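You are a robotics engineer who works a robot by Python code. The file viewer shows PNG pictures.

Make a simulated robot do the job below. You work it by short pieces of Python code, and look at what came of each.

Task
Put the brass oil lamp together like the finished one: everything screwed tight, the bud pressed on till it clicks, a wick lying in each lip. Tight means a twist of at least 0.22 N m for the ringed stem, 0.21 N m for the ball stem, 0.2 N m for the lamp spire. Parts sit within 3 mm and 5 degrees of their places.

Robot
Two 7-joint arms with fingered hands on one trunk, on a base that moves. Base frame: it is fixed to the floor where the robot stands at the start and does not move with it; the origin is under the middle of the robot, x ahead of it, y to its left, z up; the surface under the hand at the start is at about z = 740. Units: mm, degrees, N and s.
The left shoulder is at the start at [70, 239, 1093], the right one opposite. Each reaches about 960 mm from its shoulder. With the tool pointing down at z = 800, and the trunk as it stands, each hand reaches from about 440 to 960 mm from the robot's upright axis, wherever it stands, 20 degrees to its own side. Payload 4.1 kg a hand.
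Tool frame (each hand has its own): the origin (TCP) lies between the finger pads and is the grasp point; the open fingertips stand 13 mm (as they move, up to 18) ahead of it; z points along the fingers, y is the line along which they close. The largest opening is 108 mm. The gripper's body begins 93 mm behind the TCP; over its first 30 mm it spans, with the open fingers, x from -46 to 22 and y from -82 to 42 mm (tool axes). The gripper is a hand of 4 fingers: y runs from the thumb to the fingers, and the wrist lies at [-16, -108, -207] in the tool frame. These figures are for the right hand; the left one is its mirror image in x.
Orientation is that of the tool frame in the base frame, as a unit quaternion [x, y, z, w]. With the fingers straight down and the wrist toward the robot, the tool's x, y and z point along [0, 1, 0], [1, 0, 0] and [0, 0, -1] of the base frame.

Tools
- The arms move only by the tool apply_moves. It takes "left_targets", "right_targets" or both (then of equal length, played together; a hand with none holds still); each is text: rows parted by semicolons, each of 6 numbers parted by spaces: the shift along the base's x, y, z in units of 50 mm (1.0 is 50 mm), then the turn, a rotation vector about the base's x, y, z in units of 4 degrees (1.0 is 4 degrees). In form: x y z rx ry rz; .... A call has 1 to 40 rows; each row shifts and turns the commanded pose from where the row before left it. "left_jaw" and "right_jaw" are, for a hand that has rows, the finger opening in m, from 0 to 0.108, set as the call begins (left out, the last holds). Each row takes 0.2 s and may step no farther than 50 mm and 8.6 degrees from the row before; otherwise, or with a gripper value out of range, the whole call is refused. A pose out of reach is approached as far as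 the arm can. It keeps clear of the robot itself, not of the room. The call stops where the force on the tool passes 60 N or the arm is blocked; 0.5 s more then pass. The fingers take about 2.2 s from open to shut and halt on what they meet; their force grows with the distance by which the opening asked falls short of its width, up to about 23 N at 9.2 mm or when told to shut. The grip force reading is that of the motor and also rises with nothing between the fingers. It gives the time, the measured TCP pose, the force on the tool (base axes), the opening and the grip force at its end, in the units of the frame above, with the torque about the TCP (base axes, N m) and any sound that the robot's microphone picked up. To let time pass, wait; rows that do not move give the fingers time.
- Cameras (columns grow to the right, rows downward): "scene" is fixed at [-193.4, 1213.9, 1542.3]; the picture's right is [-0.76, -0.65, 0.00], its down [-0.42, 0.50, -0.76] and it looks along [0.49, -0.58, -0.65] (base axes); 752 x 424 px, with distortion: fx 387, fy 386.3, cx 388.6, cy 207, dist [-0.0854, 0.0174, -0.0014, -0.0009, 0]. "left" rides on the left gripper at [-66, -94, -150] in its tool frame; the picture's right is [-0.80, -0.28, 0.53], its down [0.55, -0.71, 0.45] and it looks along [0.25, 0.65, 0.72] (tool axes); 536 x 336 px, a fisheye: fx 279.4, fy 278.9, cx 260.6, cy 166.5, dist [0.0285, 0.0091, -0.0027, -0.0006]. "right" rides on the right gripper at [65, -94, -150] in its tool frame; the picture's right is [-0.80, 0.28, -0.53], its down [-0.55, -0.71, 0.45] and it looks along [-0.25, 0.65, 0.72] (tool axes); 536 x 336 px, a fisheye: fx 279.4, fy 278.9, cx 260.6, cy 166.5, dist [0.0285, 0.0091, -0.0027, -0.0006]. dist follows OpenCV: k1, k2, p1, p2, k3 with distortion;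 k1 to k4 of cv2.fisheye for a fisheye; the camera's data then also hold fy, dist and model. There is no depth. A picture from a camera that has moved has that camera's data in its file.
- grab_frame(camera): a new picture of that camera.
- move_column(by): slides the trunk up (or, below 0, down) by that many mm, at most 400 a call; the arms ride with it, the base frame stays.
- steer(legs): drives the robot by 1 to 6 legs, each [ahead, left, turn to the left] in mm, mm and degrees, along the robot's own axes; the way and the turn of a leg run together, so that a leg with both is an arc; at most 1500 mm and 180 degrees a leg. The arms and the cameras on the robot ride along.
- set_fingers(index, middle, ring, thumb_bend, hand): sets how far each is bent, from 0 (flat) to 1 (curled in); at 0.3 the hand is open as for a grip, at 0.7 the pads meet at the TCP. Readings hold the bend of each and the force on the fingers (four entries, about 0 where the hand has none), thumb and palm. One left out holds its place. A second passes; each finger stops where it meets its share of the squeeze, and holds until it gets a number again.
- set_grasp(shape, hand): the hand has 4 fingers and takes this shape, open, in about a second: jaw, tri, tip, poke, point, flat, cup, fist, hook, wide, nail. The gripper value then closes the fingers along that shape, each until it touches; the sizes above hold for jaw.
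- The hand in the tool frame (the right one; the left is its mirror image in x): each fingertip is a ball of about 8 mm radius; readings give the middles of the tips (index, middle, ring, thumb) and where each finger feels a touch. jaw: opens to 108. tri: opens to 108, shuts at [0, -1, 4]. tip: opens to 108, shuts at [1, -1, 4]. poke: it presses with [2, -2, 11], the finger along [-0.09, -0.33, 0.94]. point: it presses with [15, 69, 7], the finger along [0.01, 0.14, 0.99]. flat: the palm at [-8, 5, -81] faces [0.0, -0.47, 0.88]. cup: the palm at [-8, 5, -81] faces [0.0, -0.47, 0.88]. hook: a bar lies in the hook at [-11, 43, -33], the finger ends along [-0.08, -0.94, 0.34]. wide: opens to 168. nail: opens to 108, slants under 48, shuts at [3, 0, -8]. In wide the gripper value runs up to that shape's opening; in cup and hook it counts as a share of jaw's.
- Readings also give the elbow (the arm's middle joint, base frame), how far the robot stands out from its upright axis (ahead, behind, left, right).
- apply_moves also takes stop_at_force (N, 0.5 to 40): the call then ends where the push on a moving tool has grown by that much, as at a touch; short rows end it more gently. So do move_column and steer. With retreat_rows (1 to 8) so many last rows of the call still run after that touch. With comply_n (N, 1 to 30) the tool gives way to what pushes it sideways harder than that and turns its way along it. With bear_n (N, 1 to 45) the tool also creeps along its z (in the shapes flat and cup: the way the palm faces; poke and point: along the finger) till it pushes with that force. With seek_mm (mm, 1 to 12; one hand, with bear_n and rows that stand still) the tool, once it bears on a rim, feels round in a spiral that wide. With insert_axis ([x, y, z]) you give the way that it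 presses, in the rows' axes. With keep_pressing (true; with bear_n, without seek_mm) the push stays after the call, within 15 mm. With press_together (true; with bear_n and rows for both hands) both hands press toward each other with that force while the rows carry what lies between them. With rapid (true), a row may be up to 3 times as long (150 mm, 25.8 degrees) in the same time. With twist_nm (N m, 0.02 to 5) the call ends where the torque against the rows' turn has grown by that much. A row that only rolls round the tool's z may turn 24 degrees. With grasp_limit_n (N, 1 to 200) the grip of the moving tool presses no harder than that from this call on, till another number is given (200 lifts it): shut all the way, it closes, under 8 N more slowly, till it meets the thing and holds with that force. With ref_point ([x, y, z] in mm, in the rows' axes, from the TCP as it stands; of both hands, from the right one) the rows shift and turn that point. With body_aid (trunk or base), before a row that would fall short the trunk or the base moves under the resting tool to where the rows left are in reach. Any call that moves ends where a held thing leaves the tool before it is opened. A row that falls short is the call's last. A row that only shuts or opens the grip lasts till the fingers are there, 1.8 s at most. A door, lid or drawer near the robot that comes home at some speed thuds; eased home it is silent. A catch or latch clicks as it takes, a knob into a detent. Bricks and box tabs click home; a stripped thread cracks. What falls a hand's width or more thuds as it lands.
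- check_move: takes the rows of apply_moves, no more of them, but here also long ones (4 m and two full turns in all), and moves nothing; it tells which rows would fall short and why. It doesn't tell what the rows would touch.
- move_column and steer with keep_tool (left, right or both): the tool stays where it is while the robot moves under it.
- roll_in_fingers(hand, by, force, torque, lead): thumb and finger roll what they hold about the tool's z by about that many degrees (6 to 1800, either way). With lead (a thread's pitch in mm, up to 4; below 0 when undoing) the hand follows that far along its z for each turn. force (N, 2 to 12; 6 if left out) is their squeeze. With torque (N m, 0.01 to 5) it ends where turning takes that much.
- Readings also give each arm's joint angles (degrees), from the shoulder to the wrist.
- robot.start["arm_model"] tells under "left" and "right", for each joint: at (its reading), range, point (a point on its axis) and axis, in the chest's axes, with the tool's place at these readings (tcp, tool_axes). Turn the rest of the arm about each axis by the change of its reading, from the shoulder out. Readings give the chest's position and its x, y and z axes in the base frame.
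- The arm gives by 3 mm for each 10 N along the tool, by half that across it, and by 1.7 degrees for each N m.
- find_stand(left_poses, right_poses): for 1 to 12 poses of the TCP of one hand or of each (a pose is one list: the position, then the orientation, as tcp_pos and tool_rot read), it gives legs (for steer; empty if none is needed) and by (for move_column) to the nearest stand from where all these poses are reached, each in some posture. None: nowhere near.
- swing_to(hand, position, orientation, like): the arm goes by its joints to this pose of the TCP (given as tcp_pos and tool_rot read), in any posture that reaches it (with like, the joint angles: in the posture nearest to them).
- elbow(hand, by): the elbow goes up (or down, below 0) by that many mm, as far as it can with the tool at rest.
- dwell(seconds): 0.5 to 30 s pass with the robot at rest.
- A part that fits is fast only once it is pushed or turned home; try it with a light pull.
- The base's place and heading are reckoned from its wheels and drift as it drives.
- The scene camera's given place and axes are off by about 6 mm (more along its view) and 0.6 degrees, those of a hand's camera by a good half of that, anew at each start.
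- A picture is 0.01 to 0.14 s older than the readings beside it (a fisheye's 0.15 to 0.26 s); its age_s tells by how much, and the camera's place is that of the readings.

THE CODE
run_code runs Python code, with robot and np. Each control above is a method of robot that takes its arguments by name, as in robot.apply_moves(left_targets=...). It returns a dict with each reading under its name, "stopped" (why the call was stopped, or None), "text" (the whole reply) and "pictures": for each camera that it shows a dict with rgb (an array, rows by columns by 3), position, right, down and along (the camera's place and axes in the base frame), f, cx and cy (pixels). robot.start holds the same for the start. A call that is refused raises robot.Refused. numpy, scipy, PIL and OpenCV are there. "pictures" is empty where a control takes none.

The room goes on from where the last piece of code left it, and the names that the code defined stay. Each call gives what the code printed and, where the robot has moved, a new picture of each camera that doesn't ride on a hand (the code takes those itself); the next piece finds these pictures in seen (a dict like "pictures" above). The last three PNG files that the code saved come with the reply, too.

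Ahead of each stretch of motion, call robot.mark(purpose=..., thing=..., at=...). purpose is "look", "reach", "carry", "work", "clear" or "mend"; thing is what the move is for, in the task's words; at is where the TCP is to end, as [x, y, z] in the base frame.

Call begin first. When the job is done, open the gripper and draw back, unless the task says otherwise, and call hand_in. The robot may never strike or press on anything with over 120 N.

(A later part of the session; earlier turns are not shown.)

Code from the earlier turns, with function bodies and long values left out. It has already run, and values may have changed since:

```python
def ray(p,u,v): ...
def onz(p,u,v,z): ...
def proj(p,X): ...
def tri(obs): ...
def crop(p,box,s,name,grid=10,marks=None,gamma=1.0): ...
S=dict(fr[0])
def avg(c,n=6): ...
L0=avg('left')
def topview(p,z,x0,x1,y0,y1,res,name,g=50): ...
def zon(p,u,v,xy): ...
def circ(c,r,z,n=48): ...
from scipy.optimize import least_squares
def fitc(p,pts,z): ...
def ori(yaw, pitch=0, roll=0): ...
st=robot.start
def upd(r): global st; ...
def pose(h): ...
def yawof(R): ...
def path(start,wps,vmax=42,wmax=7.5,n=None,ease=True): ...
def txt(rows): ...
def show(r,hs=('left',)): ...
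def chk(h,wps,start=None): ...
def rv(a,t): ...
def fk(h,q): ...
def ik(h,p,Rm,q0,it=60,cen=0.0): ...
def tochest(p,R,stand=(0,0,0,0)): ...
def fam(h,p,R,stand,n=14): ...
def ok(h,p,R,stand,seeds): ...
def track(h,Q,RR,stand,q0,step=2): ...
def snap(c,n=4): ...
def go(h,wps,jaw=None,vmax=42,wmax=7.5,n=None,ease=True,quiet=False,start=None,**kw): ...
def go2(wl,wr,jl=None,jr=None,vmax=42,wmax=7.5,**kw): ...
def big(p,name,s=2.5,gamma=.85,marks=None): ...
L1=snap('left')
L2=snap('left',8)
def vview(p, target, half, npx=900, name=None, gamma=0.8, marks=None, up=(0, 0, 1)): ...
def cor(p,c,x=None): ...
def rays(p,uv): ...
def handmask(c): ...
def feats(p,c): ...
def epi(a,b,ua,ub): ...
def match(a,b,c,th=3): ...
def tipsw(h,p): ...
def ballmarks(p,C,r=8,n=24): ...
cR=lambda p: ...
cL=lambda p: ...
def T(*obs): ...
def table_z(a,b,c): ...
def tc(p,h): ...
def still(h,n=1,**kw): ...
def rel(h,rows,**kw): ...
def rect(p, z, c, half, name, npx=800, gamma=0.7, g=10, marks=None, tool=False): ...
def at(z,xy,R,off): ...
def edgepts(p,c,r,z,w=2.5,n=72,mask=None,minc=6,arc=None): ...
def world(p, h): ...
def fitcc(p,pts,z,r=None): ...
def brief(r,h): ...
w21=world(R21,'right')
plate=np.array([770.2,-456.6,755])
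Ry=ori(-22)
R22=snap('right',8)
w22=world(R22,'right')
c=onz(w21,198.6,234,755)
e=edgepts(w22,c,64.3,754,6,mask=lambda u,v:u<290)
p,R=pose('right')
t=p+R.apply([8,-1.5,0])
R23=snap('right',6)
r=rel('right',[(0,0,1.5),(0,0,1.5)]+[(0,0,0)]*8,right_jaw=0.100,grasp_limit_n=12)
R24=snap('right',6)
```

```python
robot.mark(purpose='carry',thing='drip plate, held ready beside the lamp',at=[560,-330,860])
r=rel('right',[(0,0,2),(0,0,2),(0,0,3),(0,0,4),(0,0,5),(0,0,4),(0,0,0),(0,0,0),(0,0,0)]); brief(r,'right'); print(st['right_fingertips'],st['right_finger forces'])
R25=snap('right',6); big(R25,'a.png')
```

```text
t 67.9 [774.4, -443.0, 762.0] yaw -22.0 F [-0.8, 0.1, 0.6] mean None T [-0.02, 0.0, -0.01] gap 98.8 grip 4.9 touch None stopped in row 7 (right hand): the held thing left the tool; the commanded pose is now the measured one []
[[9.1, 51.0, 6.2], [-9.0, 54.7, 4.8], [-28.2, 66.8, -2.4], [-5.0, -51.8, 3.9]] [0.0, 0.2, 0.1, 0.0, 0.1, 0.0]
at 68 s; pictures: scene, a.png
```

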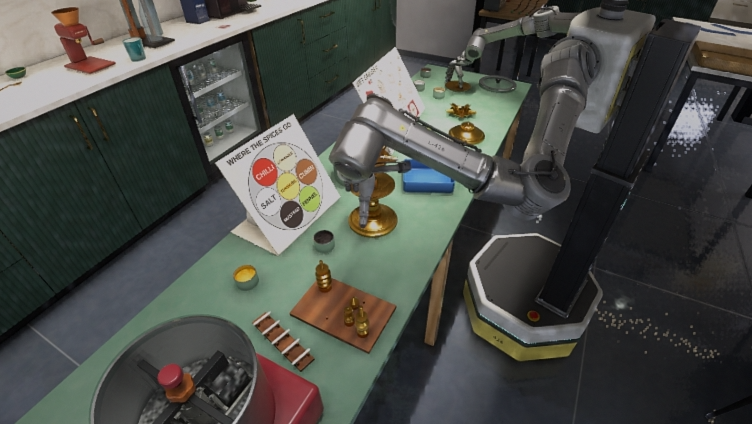

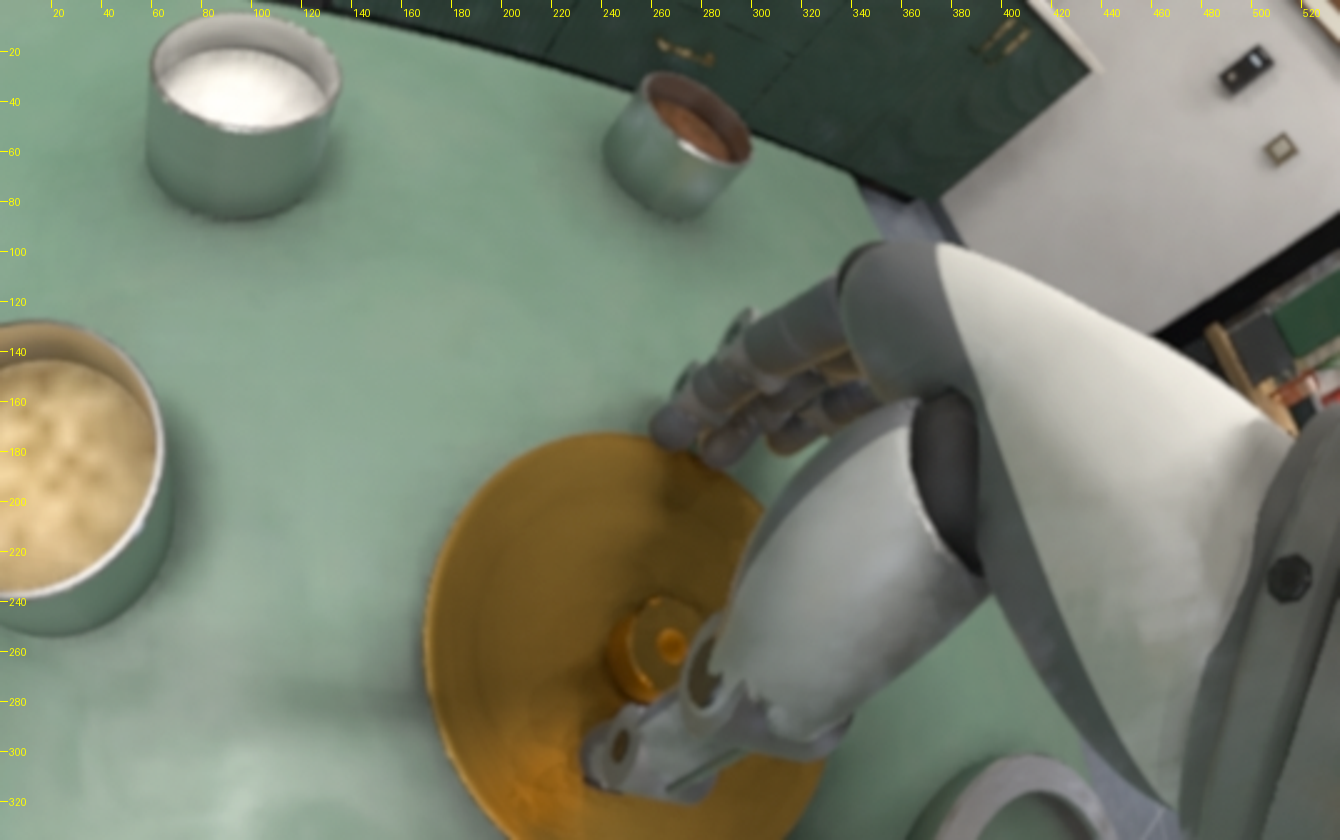

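```python
p,R=pose('right'); h=onz(tc(R25,'right'),268.5,258,p[2]-754); print(h)
plate=p+R.apply(h+[3,0,0]); print(plate)
robot.mark(purpose='mend',thing='drip plate, grip again by its hub',at=[round(plate[0]),round(plate[1]),745])
r=upd(robot.set_grasp(shape='nail',hand='right')); brief(r,'right')
Ry=ori(-22,-1.0)
t=plate-Ry.apply([0.5,0,0])
go('right',[([t[0],t[1],766],Ry)],jaw=0.040,n=8,ease=False,quiet=True); brief(st,'right'); print(st['right_fingertips'])
R26=snap('right',6); crop(R26,(190,140,350,320),6,'a.png',grid=5,gamma=.7,marks=ballmarks(tc(R26,'right'),np.array(st['right_fingertips'])+[-3,0,0]))
```

```text
[-19.14050776 -15.96480319   8.        ]
[ 753.5399141  -451.96564349  754.00844289]
t 68.8 [774.2, -443.0, 761.9] yaw -22.2 F [0.5, 0.6, -1.1] mean None T [0.0, 0.0, 0.02] gap 102.5 grip 0.1 touch None  []
t 70.8 [752.9, -451.8, 766.1] yaw -22.0 F [-1.0, 0.1, -0.4] mean None T [-0.03, 0.04, -0.02] gap 39.0 grip 0.0 touch None  []
[[1.2, 28.2, -7.5], [-8.8, -4.3, -50.7], [-27.0, -7.2, -59.9], [-1.2, -28.0, -9.1]]
at 71 s; pictures: scene, a.png
```

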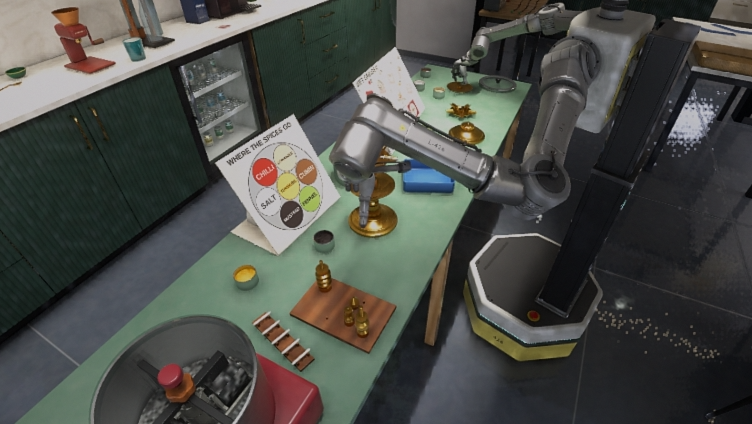

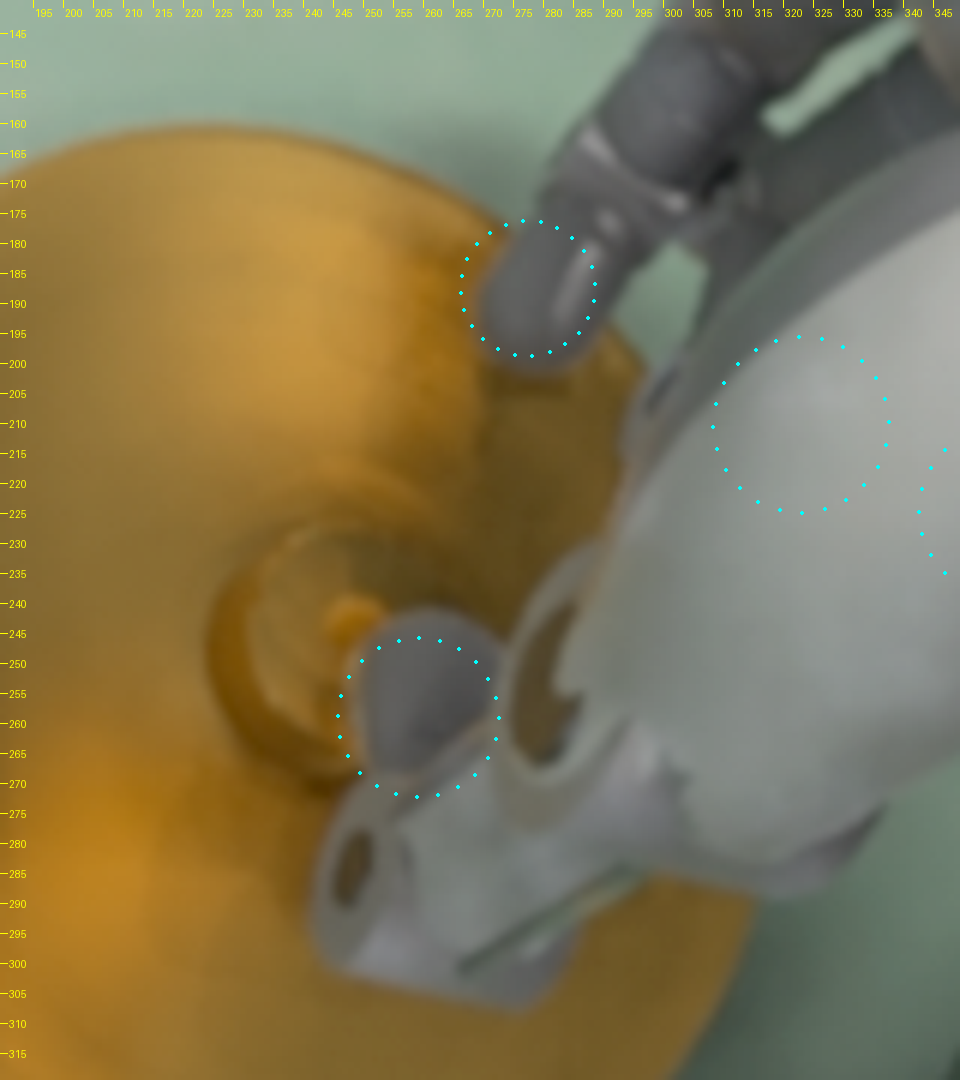

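```python
p,R=pose('right'); h=onz(tc(R26,'right'),249,243.7,p[2]-754); print(h)
t=p+R.apply([h[0]+3-0.8,h[1],0])
go('right',[([t[0],t[1],756],Ry),([t[0],t[1],746.5],Ry)],n=5,quiet=True,stop_at_force=3); brief(st,'right')
r=still('right',6,bear_n=4); brief(r,'right'); print(r['right_finger forces'])
R27=snap('right',6); crop(R27,(190,140,350,320),6,'a.png',grid=5,gamma=.7)
```

```text
[ -3.65483421 -11.50264592  12.1       ]
t 72.6 [741.0, -448.2, 746.4] yaw -22.0 F [-0.3, 0.4, 0.1] mean None T [0.0, 0.02, 0.04] gap 39.2 grip 0.0 touch None  []
t 74.2 [741.3, -450.2, 744.6] yaw -22.2 F [-1.0, -1.8, 5.3] mean [-0.25, -0.48, 2.8] T [-0.06, -0.11, -0.02] gap 39.7 grip 0.1 touch [[3.8, 25.0, 1.0], None, None, None]  []
[4.7, 0.0, 0.0, 0.0, 0.1, 0.0]
at 74 s; pictures: scene, a.png
```

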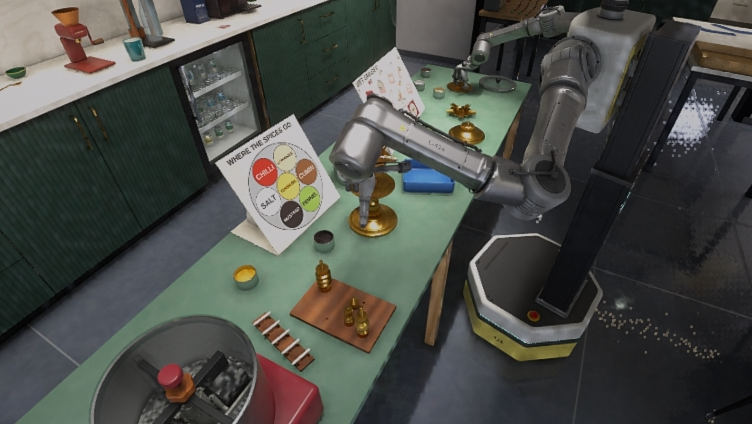

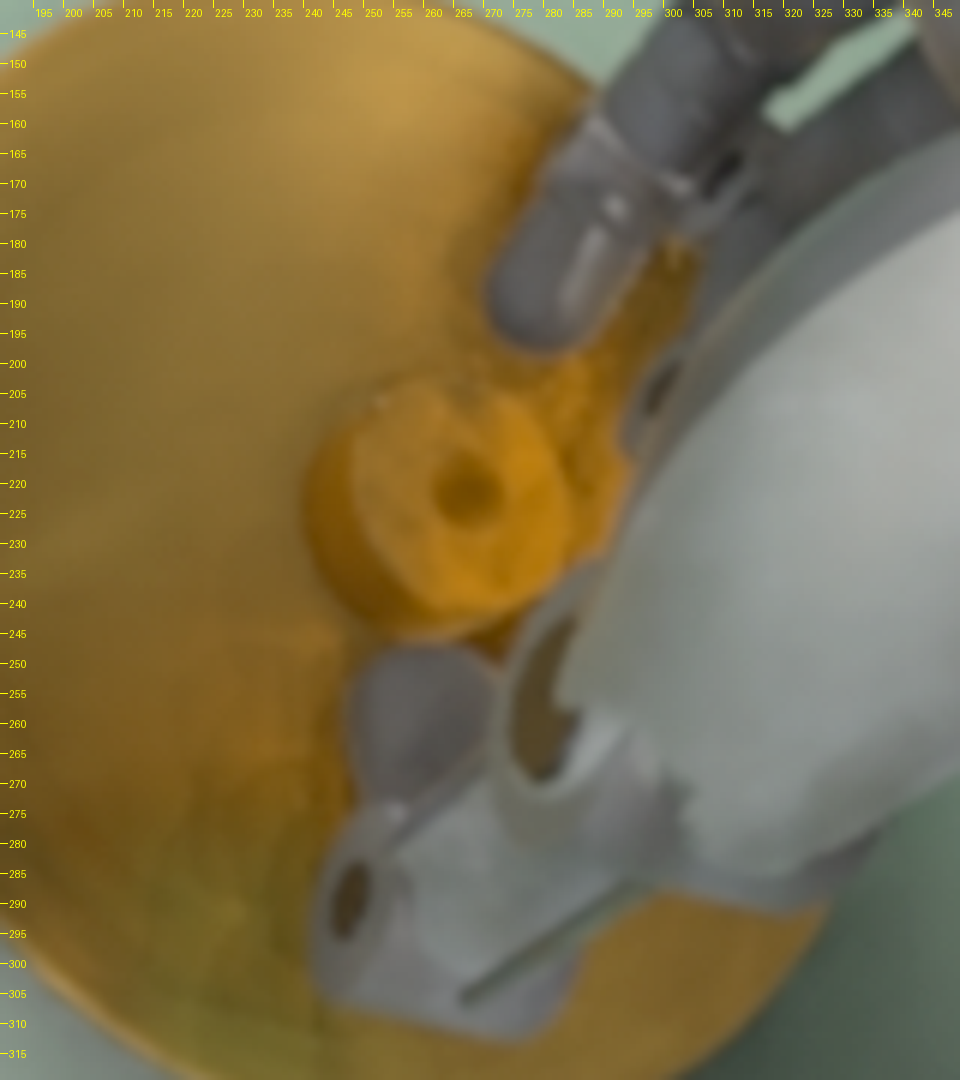

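```python
p,R=pose('right'); dr=np.degrees((ori(-22,0.5)*ori(-22,-1).inv()).as_rotvec())
r=rel('right',[np.r_[0,0,-.3,dr/2]]*2+[(0,0,0)]*2,bear_n=5); brief(r,'right'); print(r['right_finger forces'])
r=still('right',9,right_jaw=0.0,grasp_limit_n=16,bear_n=5); brief(r,'right'); print(r['right_finger forces'],r['right_fingertips'])
R28=snap('right',6); crop(R28,(190,140,350,320),6,'a.png',grid=5,gamma=.7)
```

```text
t 75.3 [742.0, -448.0, 745.7] yaw -21.9 F [-1.5, 0.3, 6.2] mean [-0.45, -0.21, 5.4] T [-0.02, -0.11, -0.04] gap 38.5 grip 0.1 touch [[4.0, 26.4, 1.9], None, None, None]  []
[5.5, 0.0, 0.1, 0.1, 0.0, 0.0]
t 77.9 [742.0, -449.8, 743.4] yaw -22.2 F [-2.2, -1.8, 5.7] mean [-0.85, -1.41, 4.46] T [0.03, -0.01, -0.02] gap 22.2 grip 16.4 touch [[2.6, 10.6, -7.1], None, None, [2.0, -14.7, -8.6]]  []
[15.2, 0.0, 0.0, 0.1, 16.5, 0.0] [[3.8, 14.6, -9.5], [-8.7, -2.4, -62.9], [-28.9, -5.2, -71.1], [-0.2, -21.5, -10.0]]
at 78 s; pictures: scene, a.png
```

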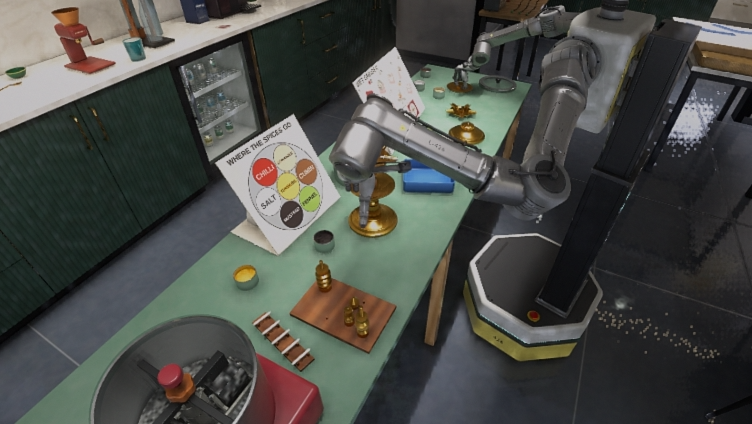

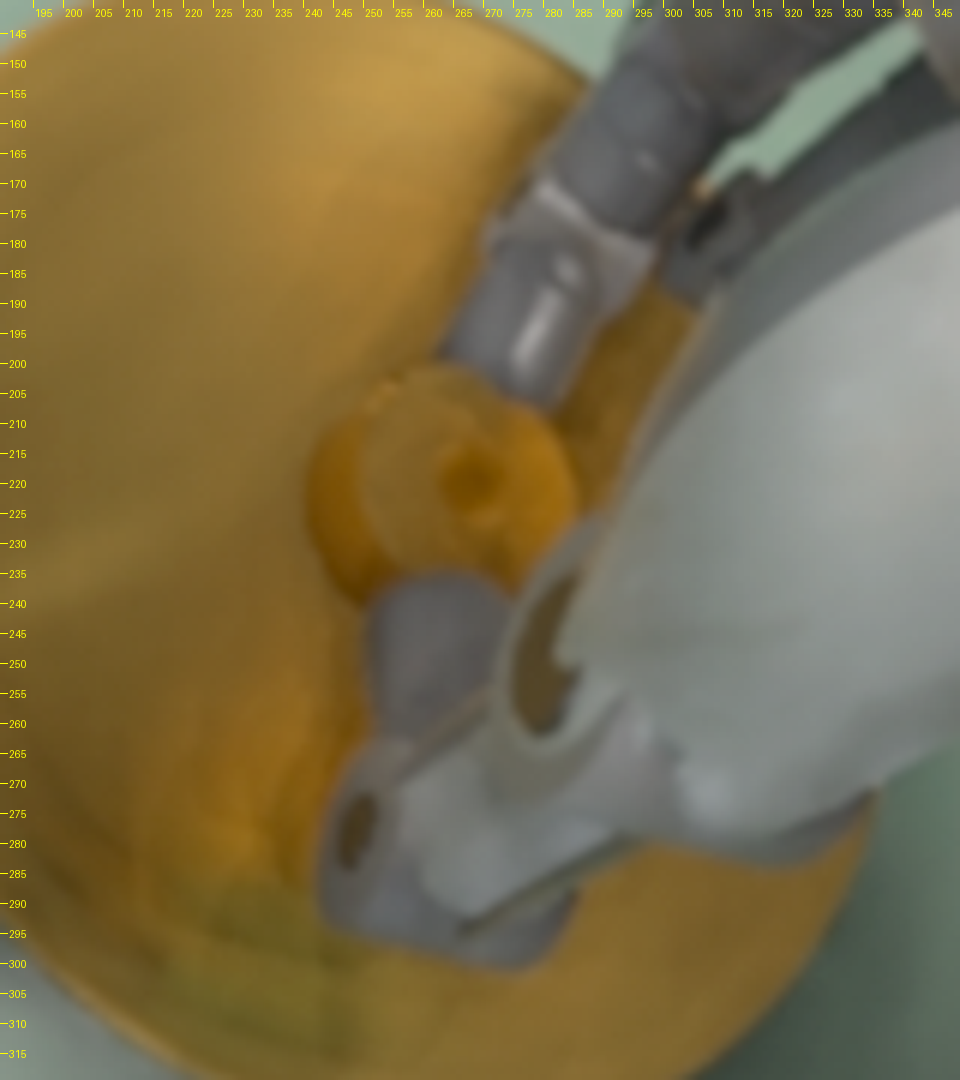

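```python
robot.mark(purpose='carry',thing='drip plate, held ready beside the lamp',at=[560,-330,860])
r=rel('right',[(0,0,2),(0,0,2),(0,0,3),(0,0,4),(0,0,4),(0,0,3),(0,0,0),(0,0,0),(0,0,0)]); brief(r,'right'); print(st['right_fingertips'],st['right_finger forces'])
R29=snap('right',6); big(R29,'a.png')
```

```text
t 79.8 [739.9, -448.9, 758.1] yaw -22.0 F [0.2, -0.1, -3.4] mean [0.11, -0.16, -3.19] T [-0.02, -0.02, -0.02] gap 20.7 grip 16.2 touch [[3.2, 11.0, -8.3], None, None, [1.5, -14.7, -8.9]]  []
[[4.8, 14.9, -8.0], [-8.7, -2.4, -62.9], [-28.9, -5.2, -71.1], [-0.4, -19.8, -9.0]] [13.0, 0.0, 0.0, 0.1, 12.9, 0.0]
at 80 s; pictures: scene, a.png
```

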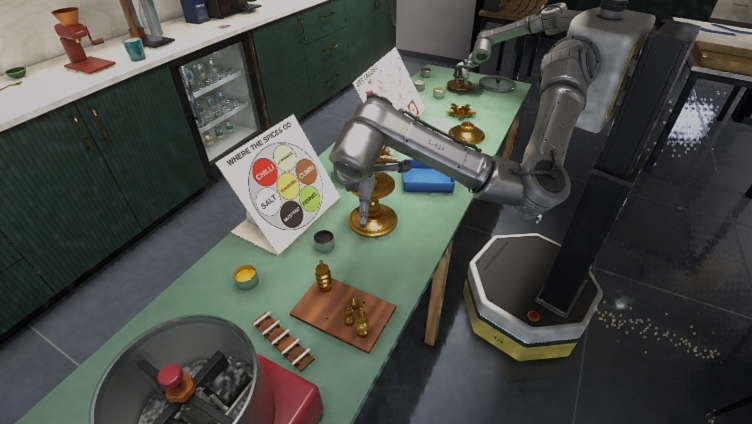

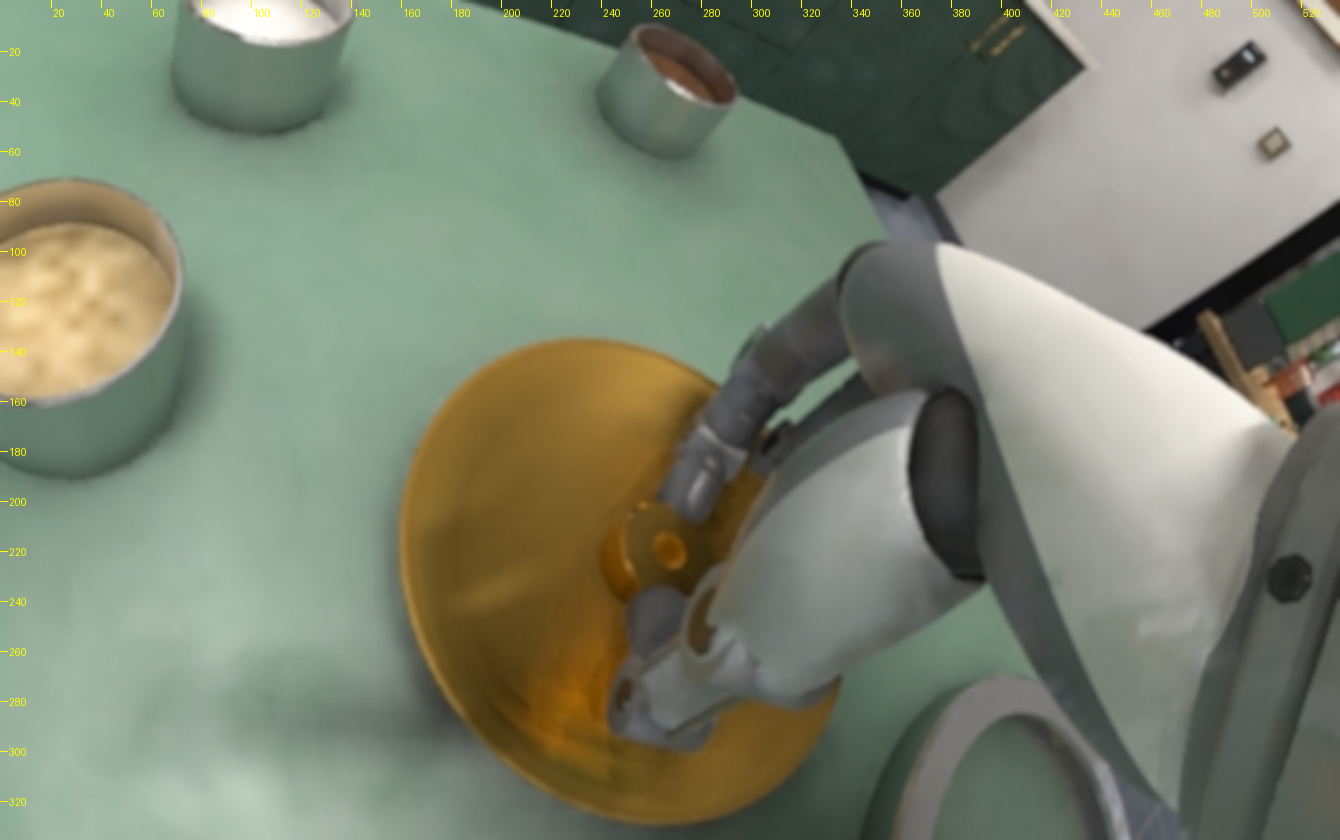

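```python
go('right',[([725,-455,800],ori(-22)),([600,-520,835],ori(-22))],vmax=32,quiet=True); brief(st,'right')
robot.mark(purpose='reach',thing='ringed stem',at=[328,851,815])
r=upd(robot.steer(legs=[[-65,185,0]],keep_tool='left')); show(r,('left','right')); print(r['robot x, y, heading'],r['chest position'])
L3=snap('left',6); big(L3,'a.png'); R30=snap('right',4); big(R30,'b.png')
```

```text
t 81.9 [602.3, -520.1, 836.0] yaw -22.0 F [-0.2, -0.6, -2.5] mean None T [-0.01, -0.02, 0.0] gap 20.7 grip 15.9 touch [[1.9, 11.4, -7.4], None, None, [0.3, -14.1, -9.1]]  []
t 86.3 stopped None
left [278.8, 738.8, 986.0] yaw -40.4 z [-0.002 -0.001 -1.   ] F [0.5, 1.1, 0.3] T [0.01, -0.01, 0.0] gap 107.6 grip 0.0
   q [-29.6, 62.1, 49.0, 124.1, 100.1, -85.2, -30.0] elbow [-111.8, 762.4, 1068.7] ff [0.0, 0.0, 0.1, 0.0, 0.0, 0.0]
right [536.7, -342.5, 834.8] yaw -22.2 z [ 0.001  0.006 -1.   ] F [-0.1, 0.6, -3.7] T [-0.01, -0.02, 0.0] gap 20.5 grip 15.9
   q [57.9, 85.7, -82.3, 90.1, -121.4, 37.0, -117.3] elbow [166.1, -410.4, 1231.0] ff [13.5, 0.0, 0.0, 0.0, 13.3, 0.0]
[-59.9, 183.0, -0.1] [-62.9, 180.9, 1201.1]
at 86 s; pictures: scene, a.png, b.png
```

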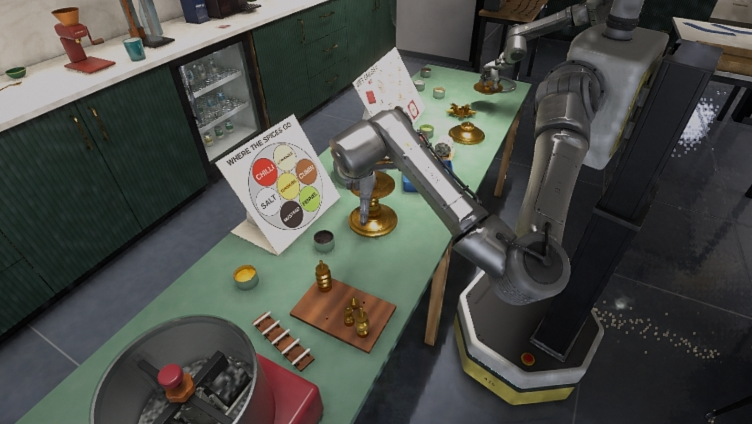

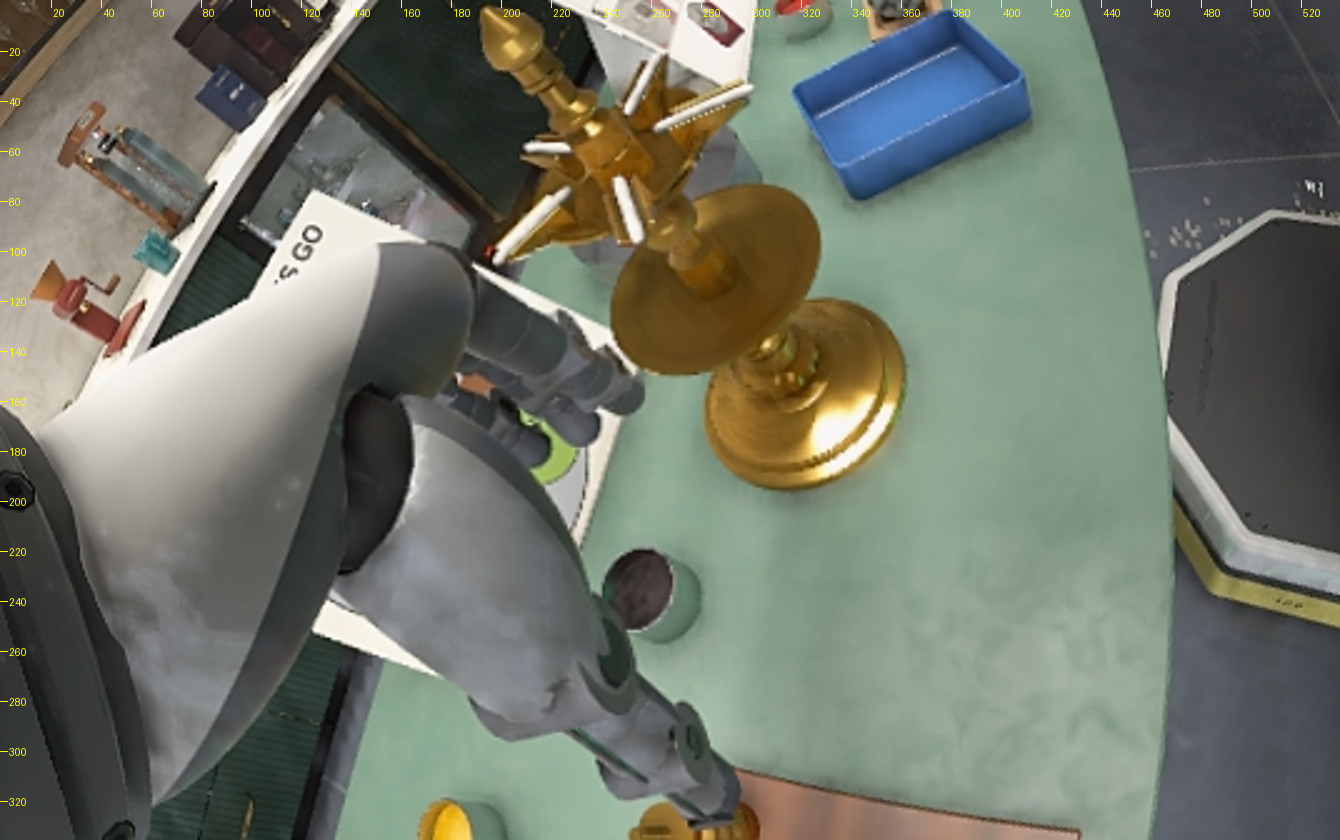

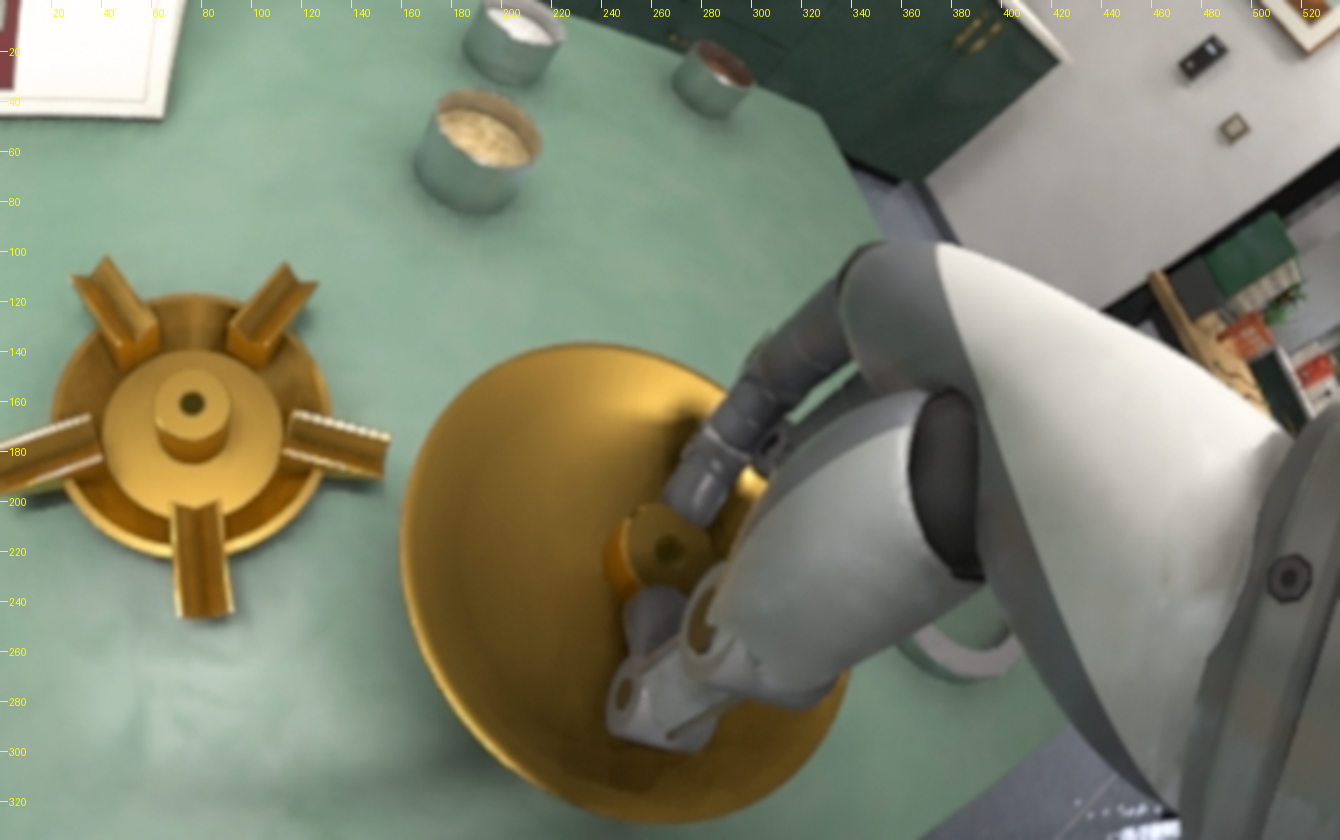

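```python
robot.mark(purpose='reach',thing='ringed stem',at=[328,851,815])
r=upd(robot.set_grasp(shape='tri',hand='left'))
go('left',[([318,856,885],ori(0))],jaw=0.066,quiet=True); brief(st,'left'); print(st['left_fingertips'],st['left_joint angles'],st['left_elbow'])
L4=snap('left',8); big(L4,'a.png')
vview(world(L4,'left'),[328,851,800],(45,65),1000,'b.png')
```

```text
t 89.9 [318.2, 855.8, 883.0] yaw 0.3 F [-0.2, 0.2, 0.3] mean None T [0.0, -0.02, 0.01] gap 66.6 grip 0.0 touch None  []
[[-9.1, 40.6, 4.4], [9.1, 40.3, 4.6], [27.7, -8.1, -60.3], [5.6, -40.8, 2.9]] [-25.0, 55.4, 35.2, 111.0, 68.2, -69.5, -7.2] [-99.0, 740.1, 1014.4]
at 90 s; pictures: scene, a.png, b.png
```

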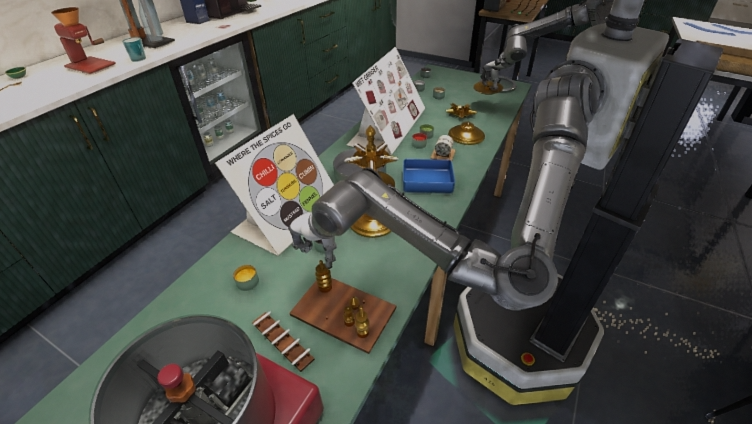

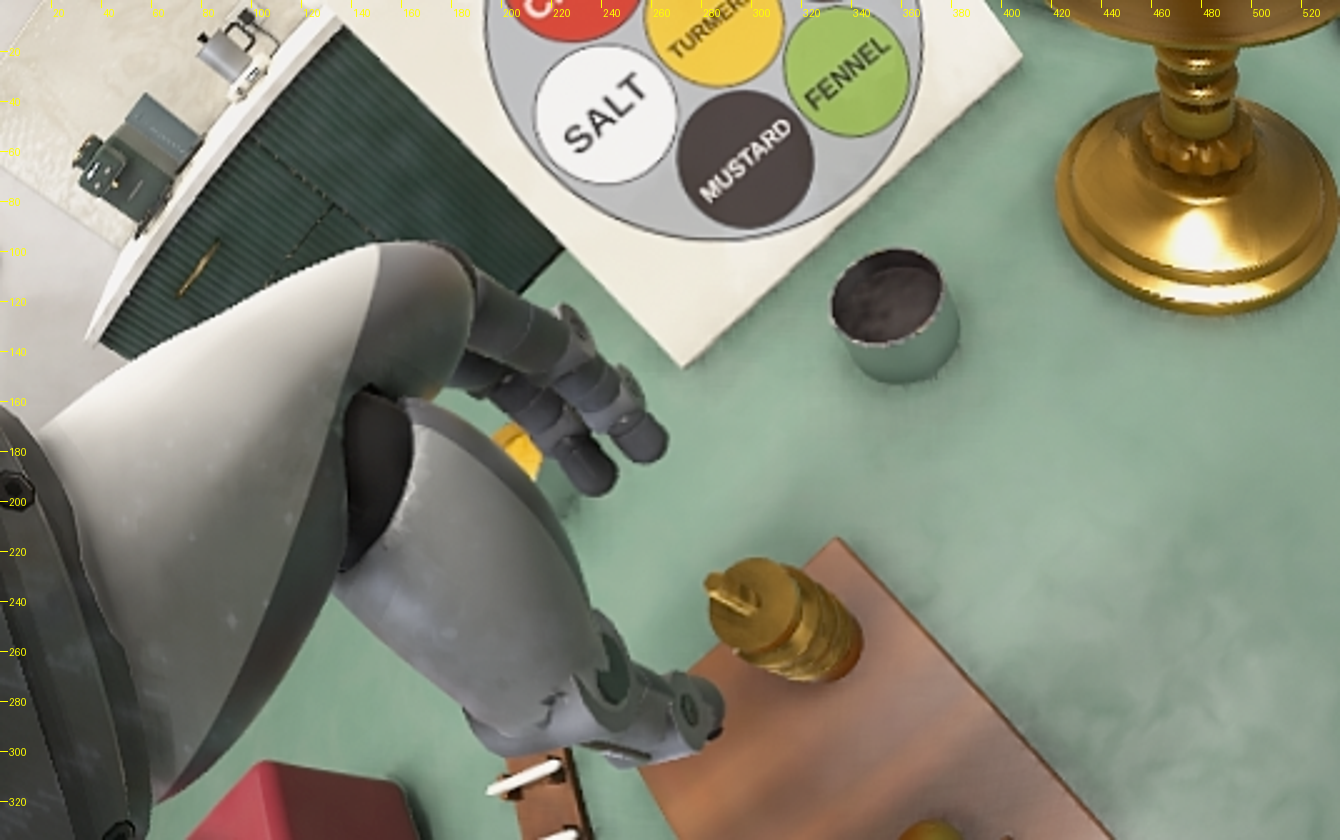

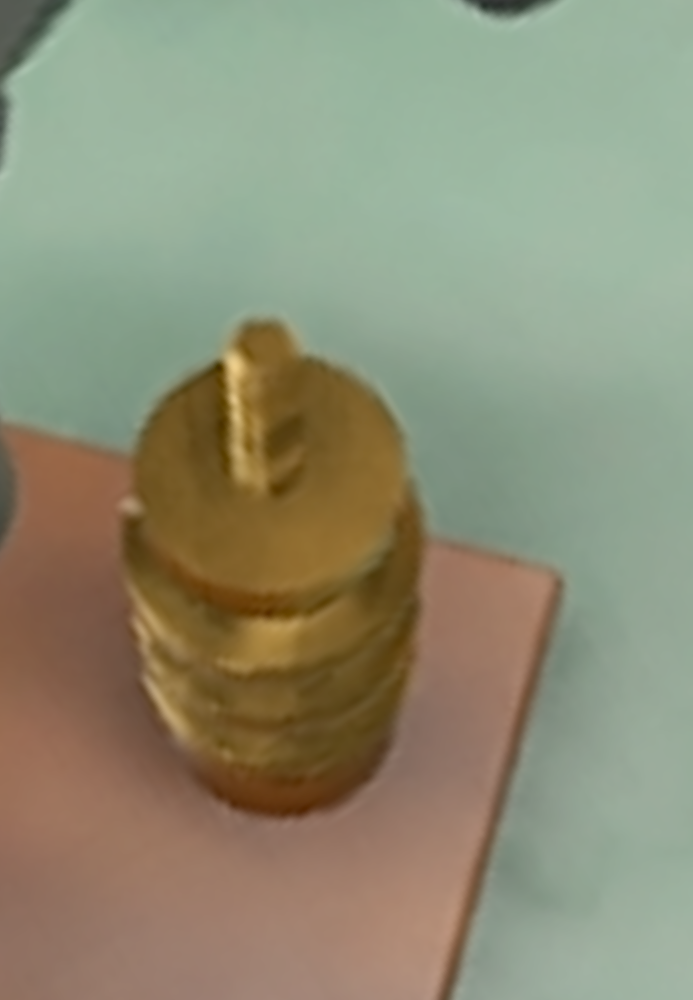

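```python
w4=world(L4,'left')
crop(L4,(270,212,355,285),12,'a.png',grid=5,gamma=.7)
crop(L4,(440,0,520,85),11,'b.png',grid=5,gamma=.7)
# heading/position drift of the drive, from the two pictures before and after it
ua,ub=match(L2,L3,'left',30); print(len(ua))
w2=world(L2,'left');w3=world(L3,'left')
for nm,a,b in (('board corner',(430.7,329.3),(432,332.3)),):
    print(nm,onz(w2,*a,748).round(1),onz(w3,*b,748).round(1))
for w in (w2,w3,w4):
    print(fitcc(w,edgepts(w,(411,574),76.3,745,7,mask=lambda u,v:(w is w4 and v>50) or (w is not w4 and u+v>440)),745))
```

```text
373
board corner [145.8 780.9 748. ] [145.6 778.9 748. ]
(array([406.82, 580.36,  75.15]), np.float64(1.3), 37)
(array([408.5 , 578.32,  75.38]), np.float64(0.76), 45)
(array([406.85, 577.01,  74.95]), np.float64(0.9), 36)
at 90 s; pictures: a.png, b.png
```

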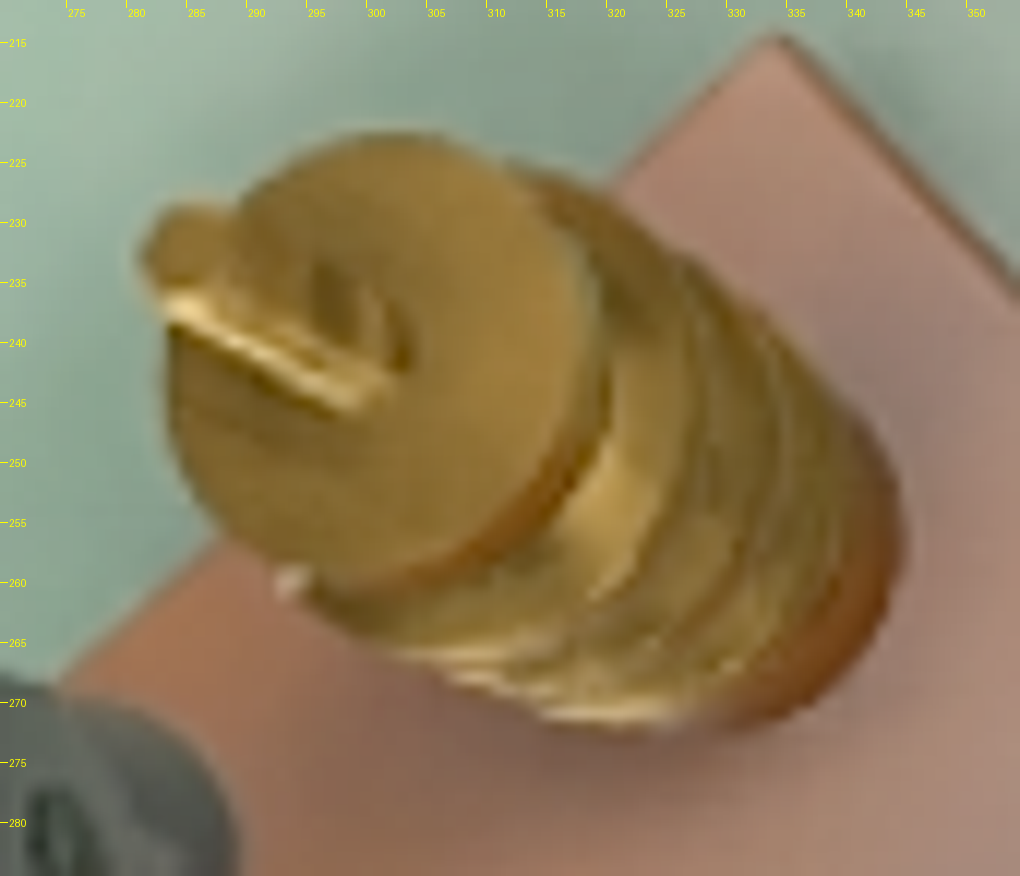

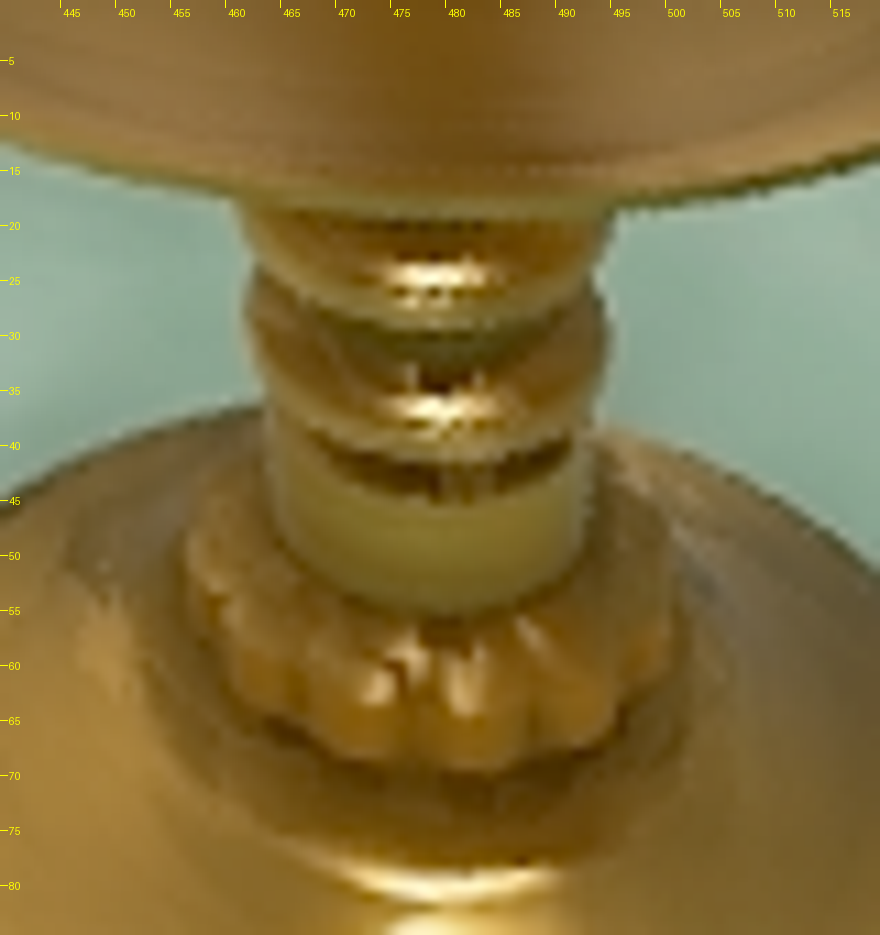

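```python
top=[(283.3,243),(285,251.5),(290,257.5),(299,259.6),(307,257),(314,250.5),(317.6,241),(316.5,231.5),(310,224.5),(302,222.2),(294,224.5)]
bot=[(345,256),(343,264.5),(338,270),(331,272.3),(343,248.5)]
for z in (820,825,830): print('top',z,fitcc(w4,top,z), onz(w4,285.3,232.8,z+26).round(1))
for z in (746,750,754): print('bot',z,fitcc(w4,bot,z,17))
T((w4,333.8,214.2),(S,331,277.5)); T((w4,285.3,232.8),(S,320.5,261)); T((w4,285.3,232.8),(w2,253.5,329))
crop(L2,(245,300,315,336),12,'b.png',grid=5,gamma=.7)
rng1=[(326.7,242),(325,251),(321,258.5),(314,263.5),(305,266),(297,263.5),(293,260.5),(325,233),(318,226.5)]
for z in (800,805,810): print('ring1',z,fitcc(w4,rng1,z))
```

```text
top 820 (array([318.22, 855.68,  16.46]), np.float64(0.12), 11) [318.6 856.  846. ]
top 825 (array([315.99, 854.1 ,  16.07]), np.float64(0.11), 11) [316.1 854.2 851. ]
top 830 (array([313.75, 852.52,  15.68]), np.float64(0.11), 11) [313.5 852.4 856. ]
bot 746 (array([316.22, 854.91]), np.float64(0.16), 5)
bot 750 (array([315.12, 854.18]), np.float64(0.15), 5)
bot 754 (array([314.02, 853.46]), np.float64(0.16), 5)
[341.1 824.8 759.8] [10.1 10.1]
[317.  853.8 855.4] [3. 3.]
[304.  847.2 875.4] [1.7 1.7]
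ring1 800 (array([320.19, 857.35,  19.69]), np.float64(0.2), 9)
ring1 805 (array([318.11, 855.87,  19.27]), np.float64(0.2), 9)
ring1 810 (array([316.02, 854.39,  18.85]), np.float64(0.19), 9)
at 90 s; pictures: b.png
```

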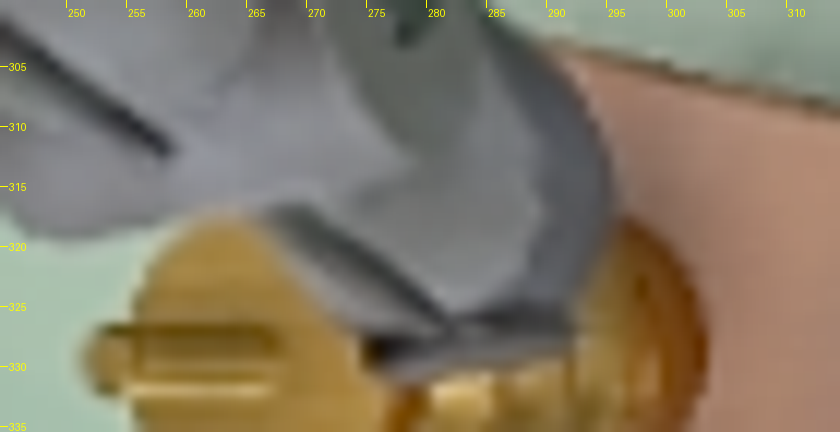

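```python
crop(L4,(205,150,300,310),6,'a.png',grid=5,gamma=.7,marks=ballmarks(tc(L4,'left'),np.array(st['left_fingertips'])[[0,1,3]],7.5))
V=[L0,L1,L2]
M=[(V[i],V[j],*match(V[i],V[j],'left')) for i in range(3) for j in range(i+1,3)]+[(L3,L4,*match(L3,L4,'left'))]
print([len(m[2]) for m in M])
c='left'
def res(x): return np.r_[np.concatenate([epi(cor(a,c,x),cor(b,c,x),ua,ub)/1.0 for a,b,ua,ub in M if len(ua)]),x[:3]/2,x[3:]/.25]
r=least_squares(res,np.zeros(6),loss='soft_l1'); print(r.x.round(2),np.median(np.abs(r.fun)))
```

```text
[80, 9, 23, 7]
[ 4.48 -0.57 -1.17 -0.32 -0.24 -0.13] 0.23810010769669468
at 90 s; pictures: a.png
```

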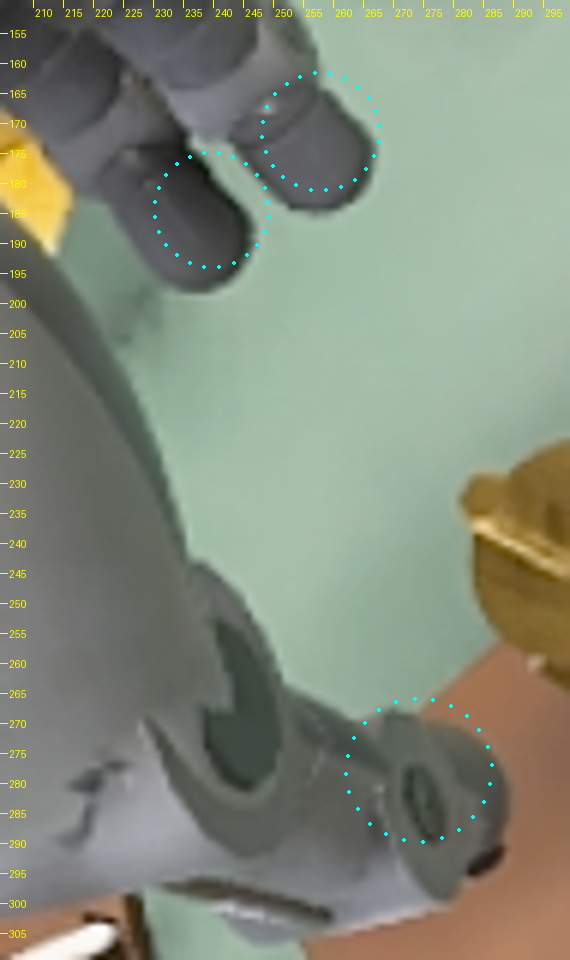

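```python
Rl=ori(0)
go('left',[([315.5,851.5,850],Rl),([315.5,851.5,811],Rl)],jaw=0.058,vmax=20,quiet=True); brief(st,'left'); print(st['left_fingertips'])
L5=snap('left',8); crop(L5,(190,150,330,300),7,'a.png',grid=5,gamma=.7,marks=ballmarks(tc(L5,'left'),np.array(st['left_fingertips'])[[0,1,3]],7.5))
```

```text
t 91.5 [316.1, 852.7, 811.3] yaw 0.3 F [-0.4, 0.3, 0.1] mean None T [0.0, -0.03, -0.01] gap 58.1 grip 0.0 touch None  []
[[-9.1, 37.3, 5.4], [8.5, 36.5, 4.2], [27.7, -8.1, -60.3], [4.4, -37.3, 3.2]]
at 91 s; pictures: scene, a.png
```

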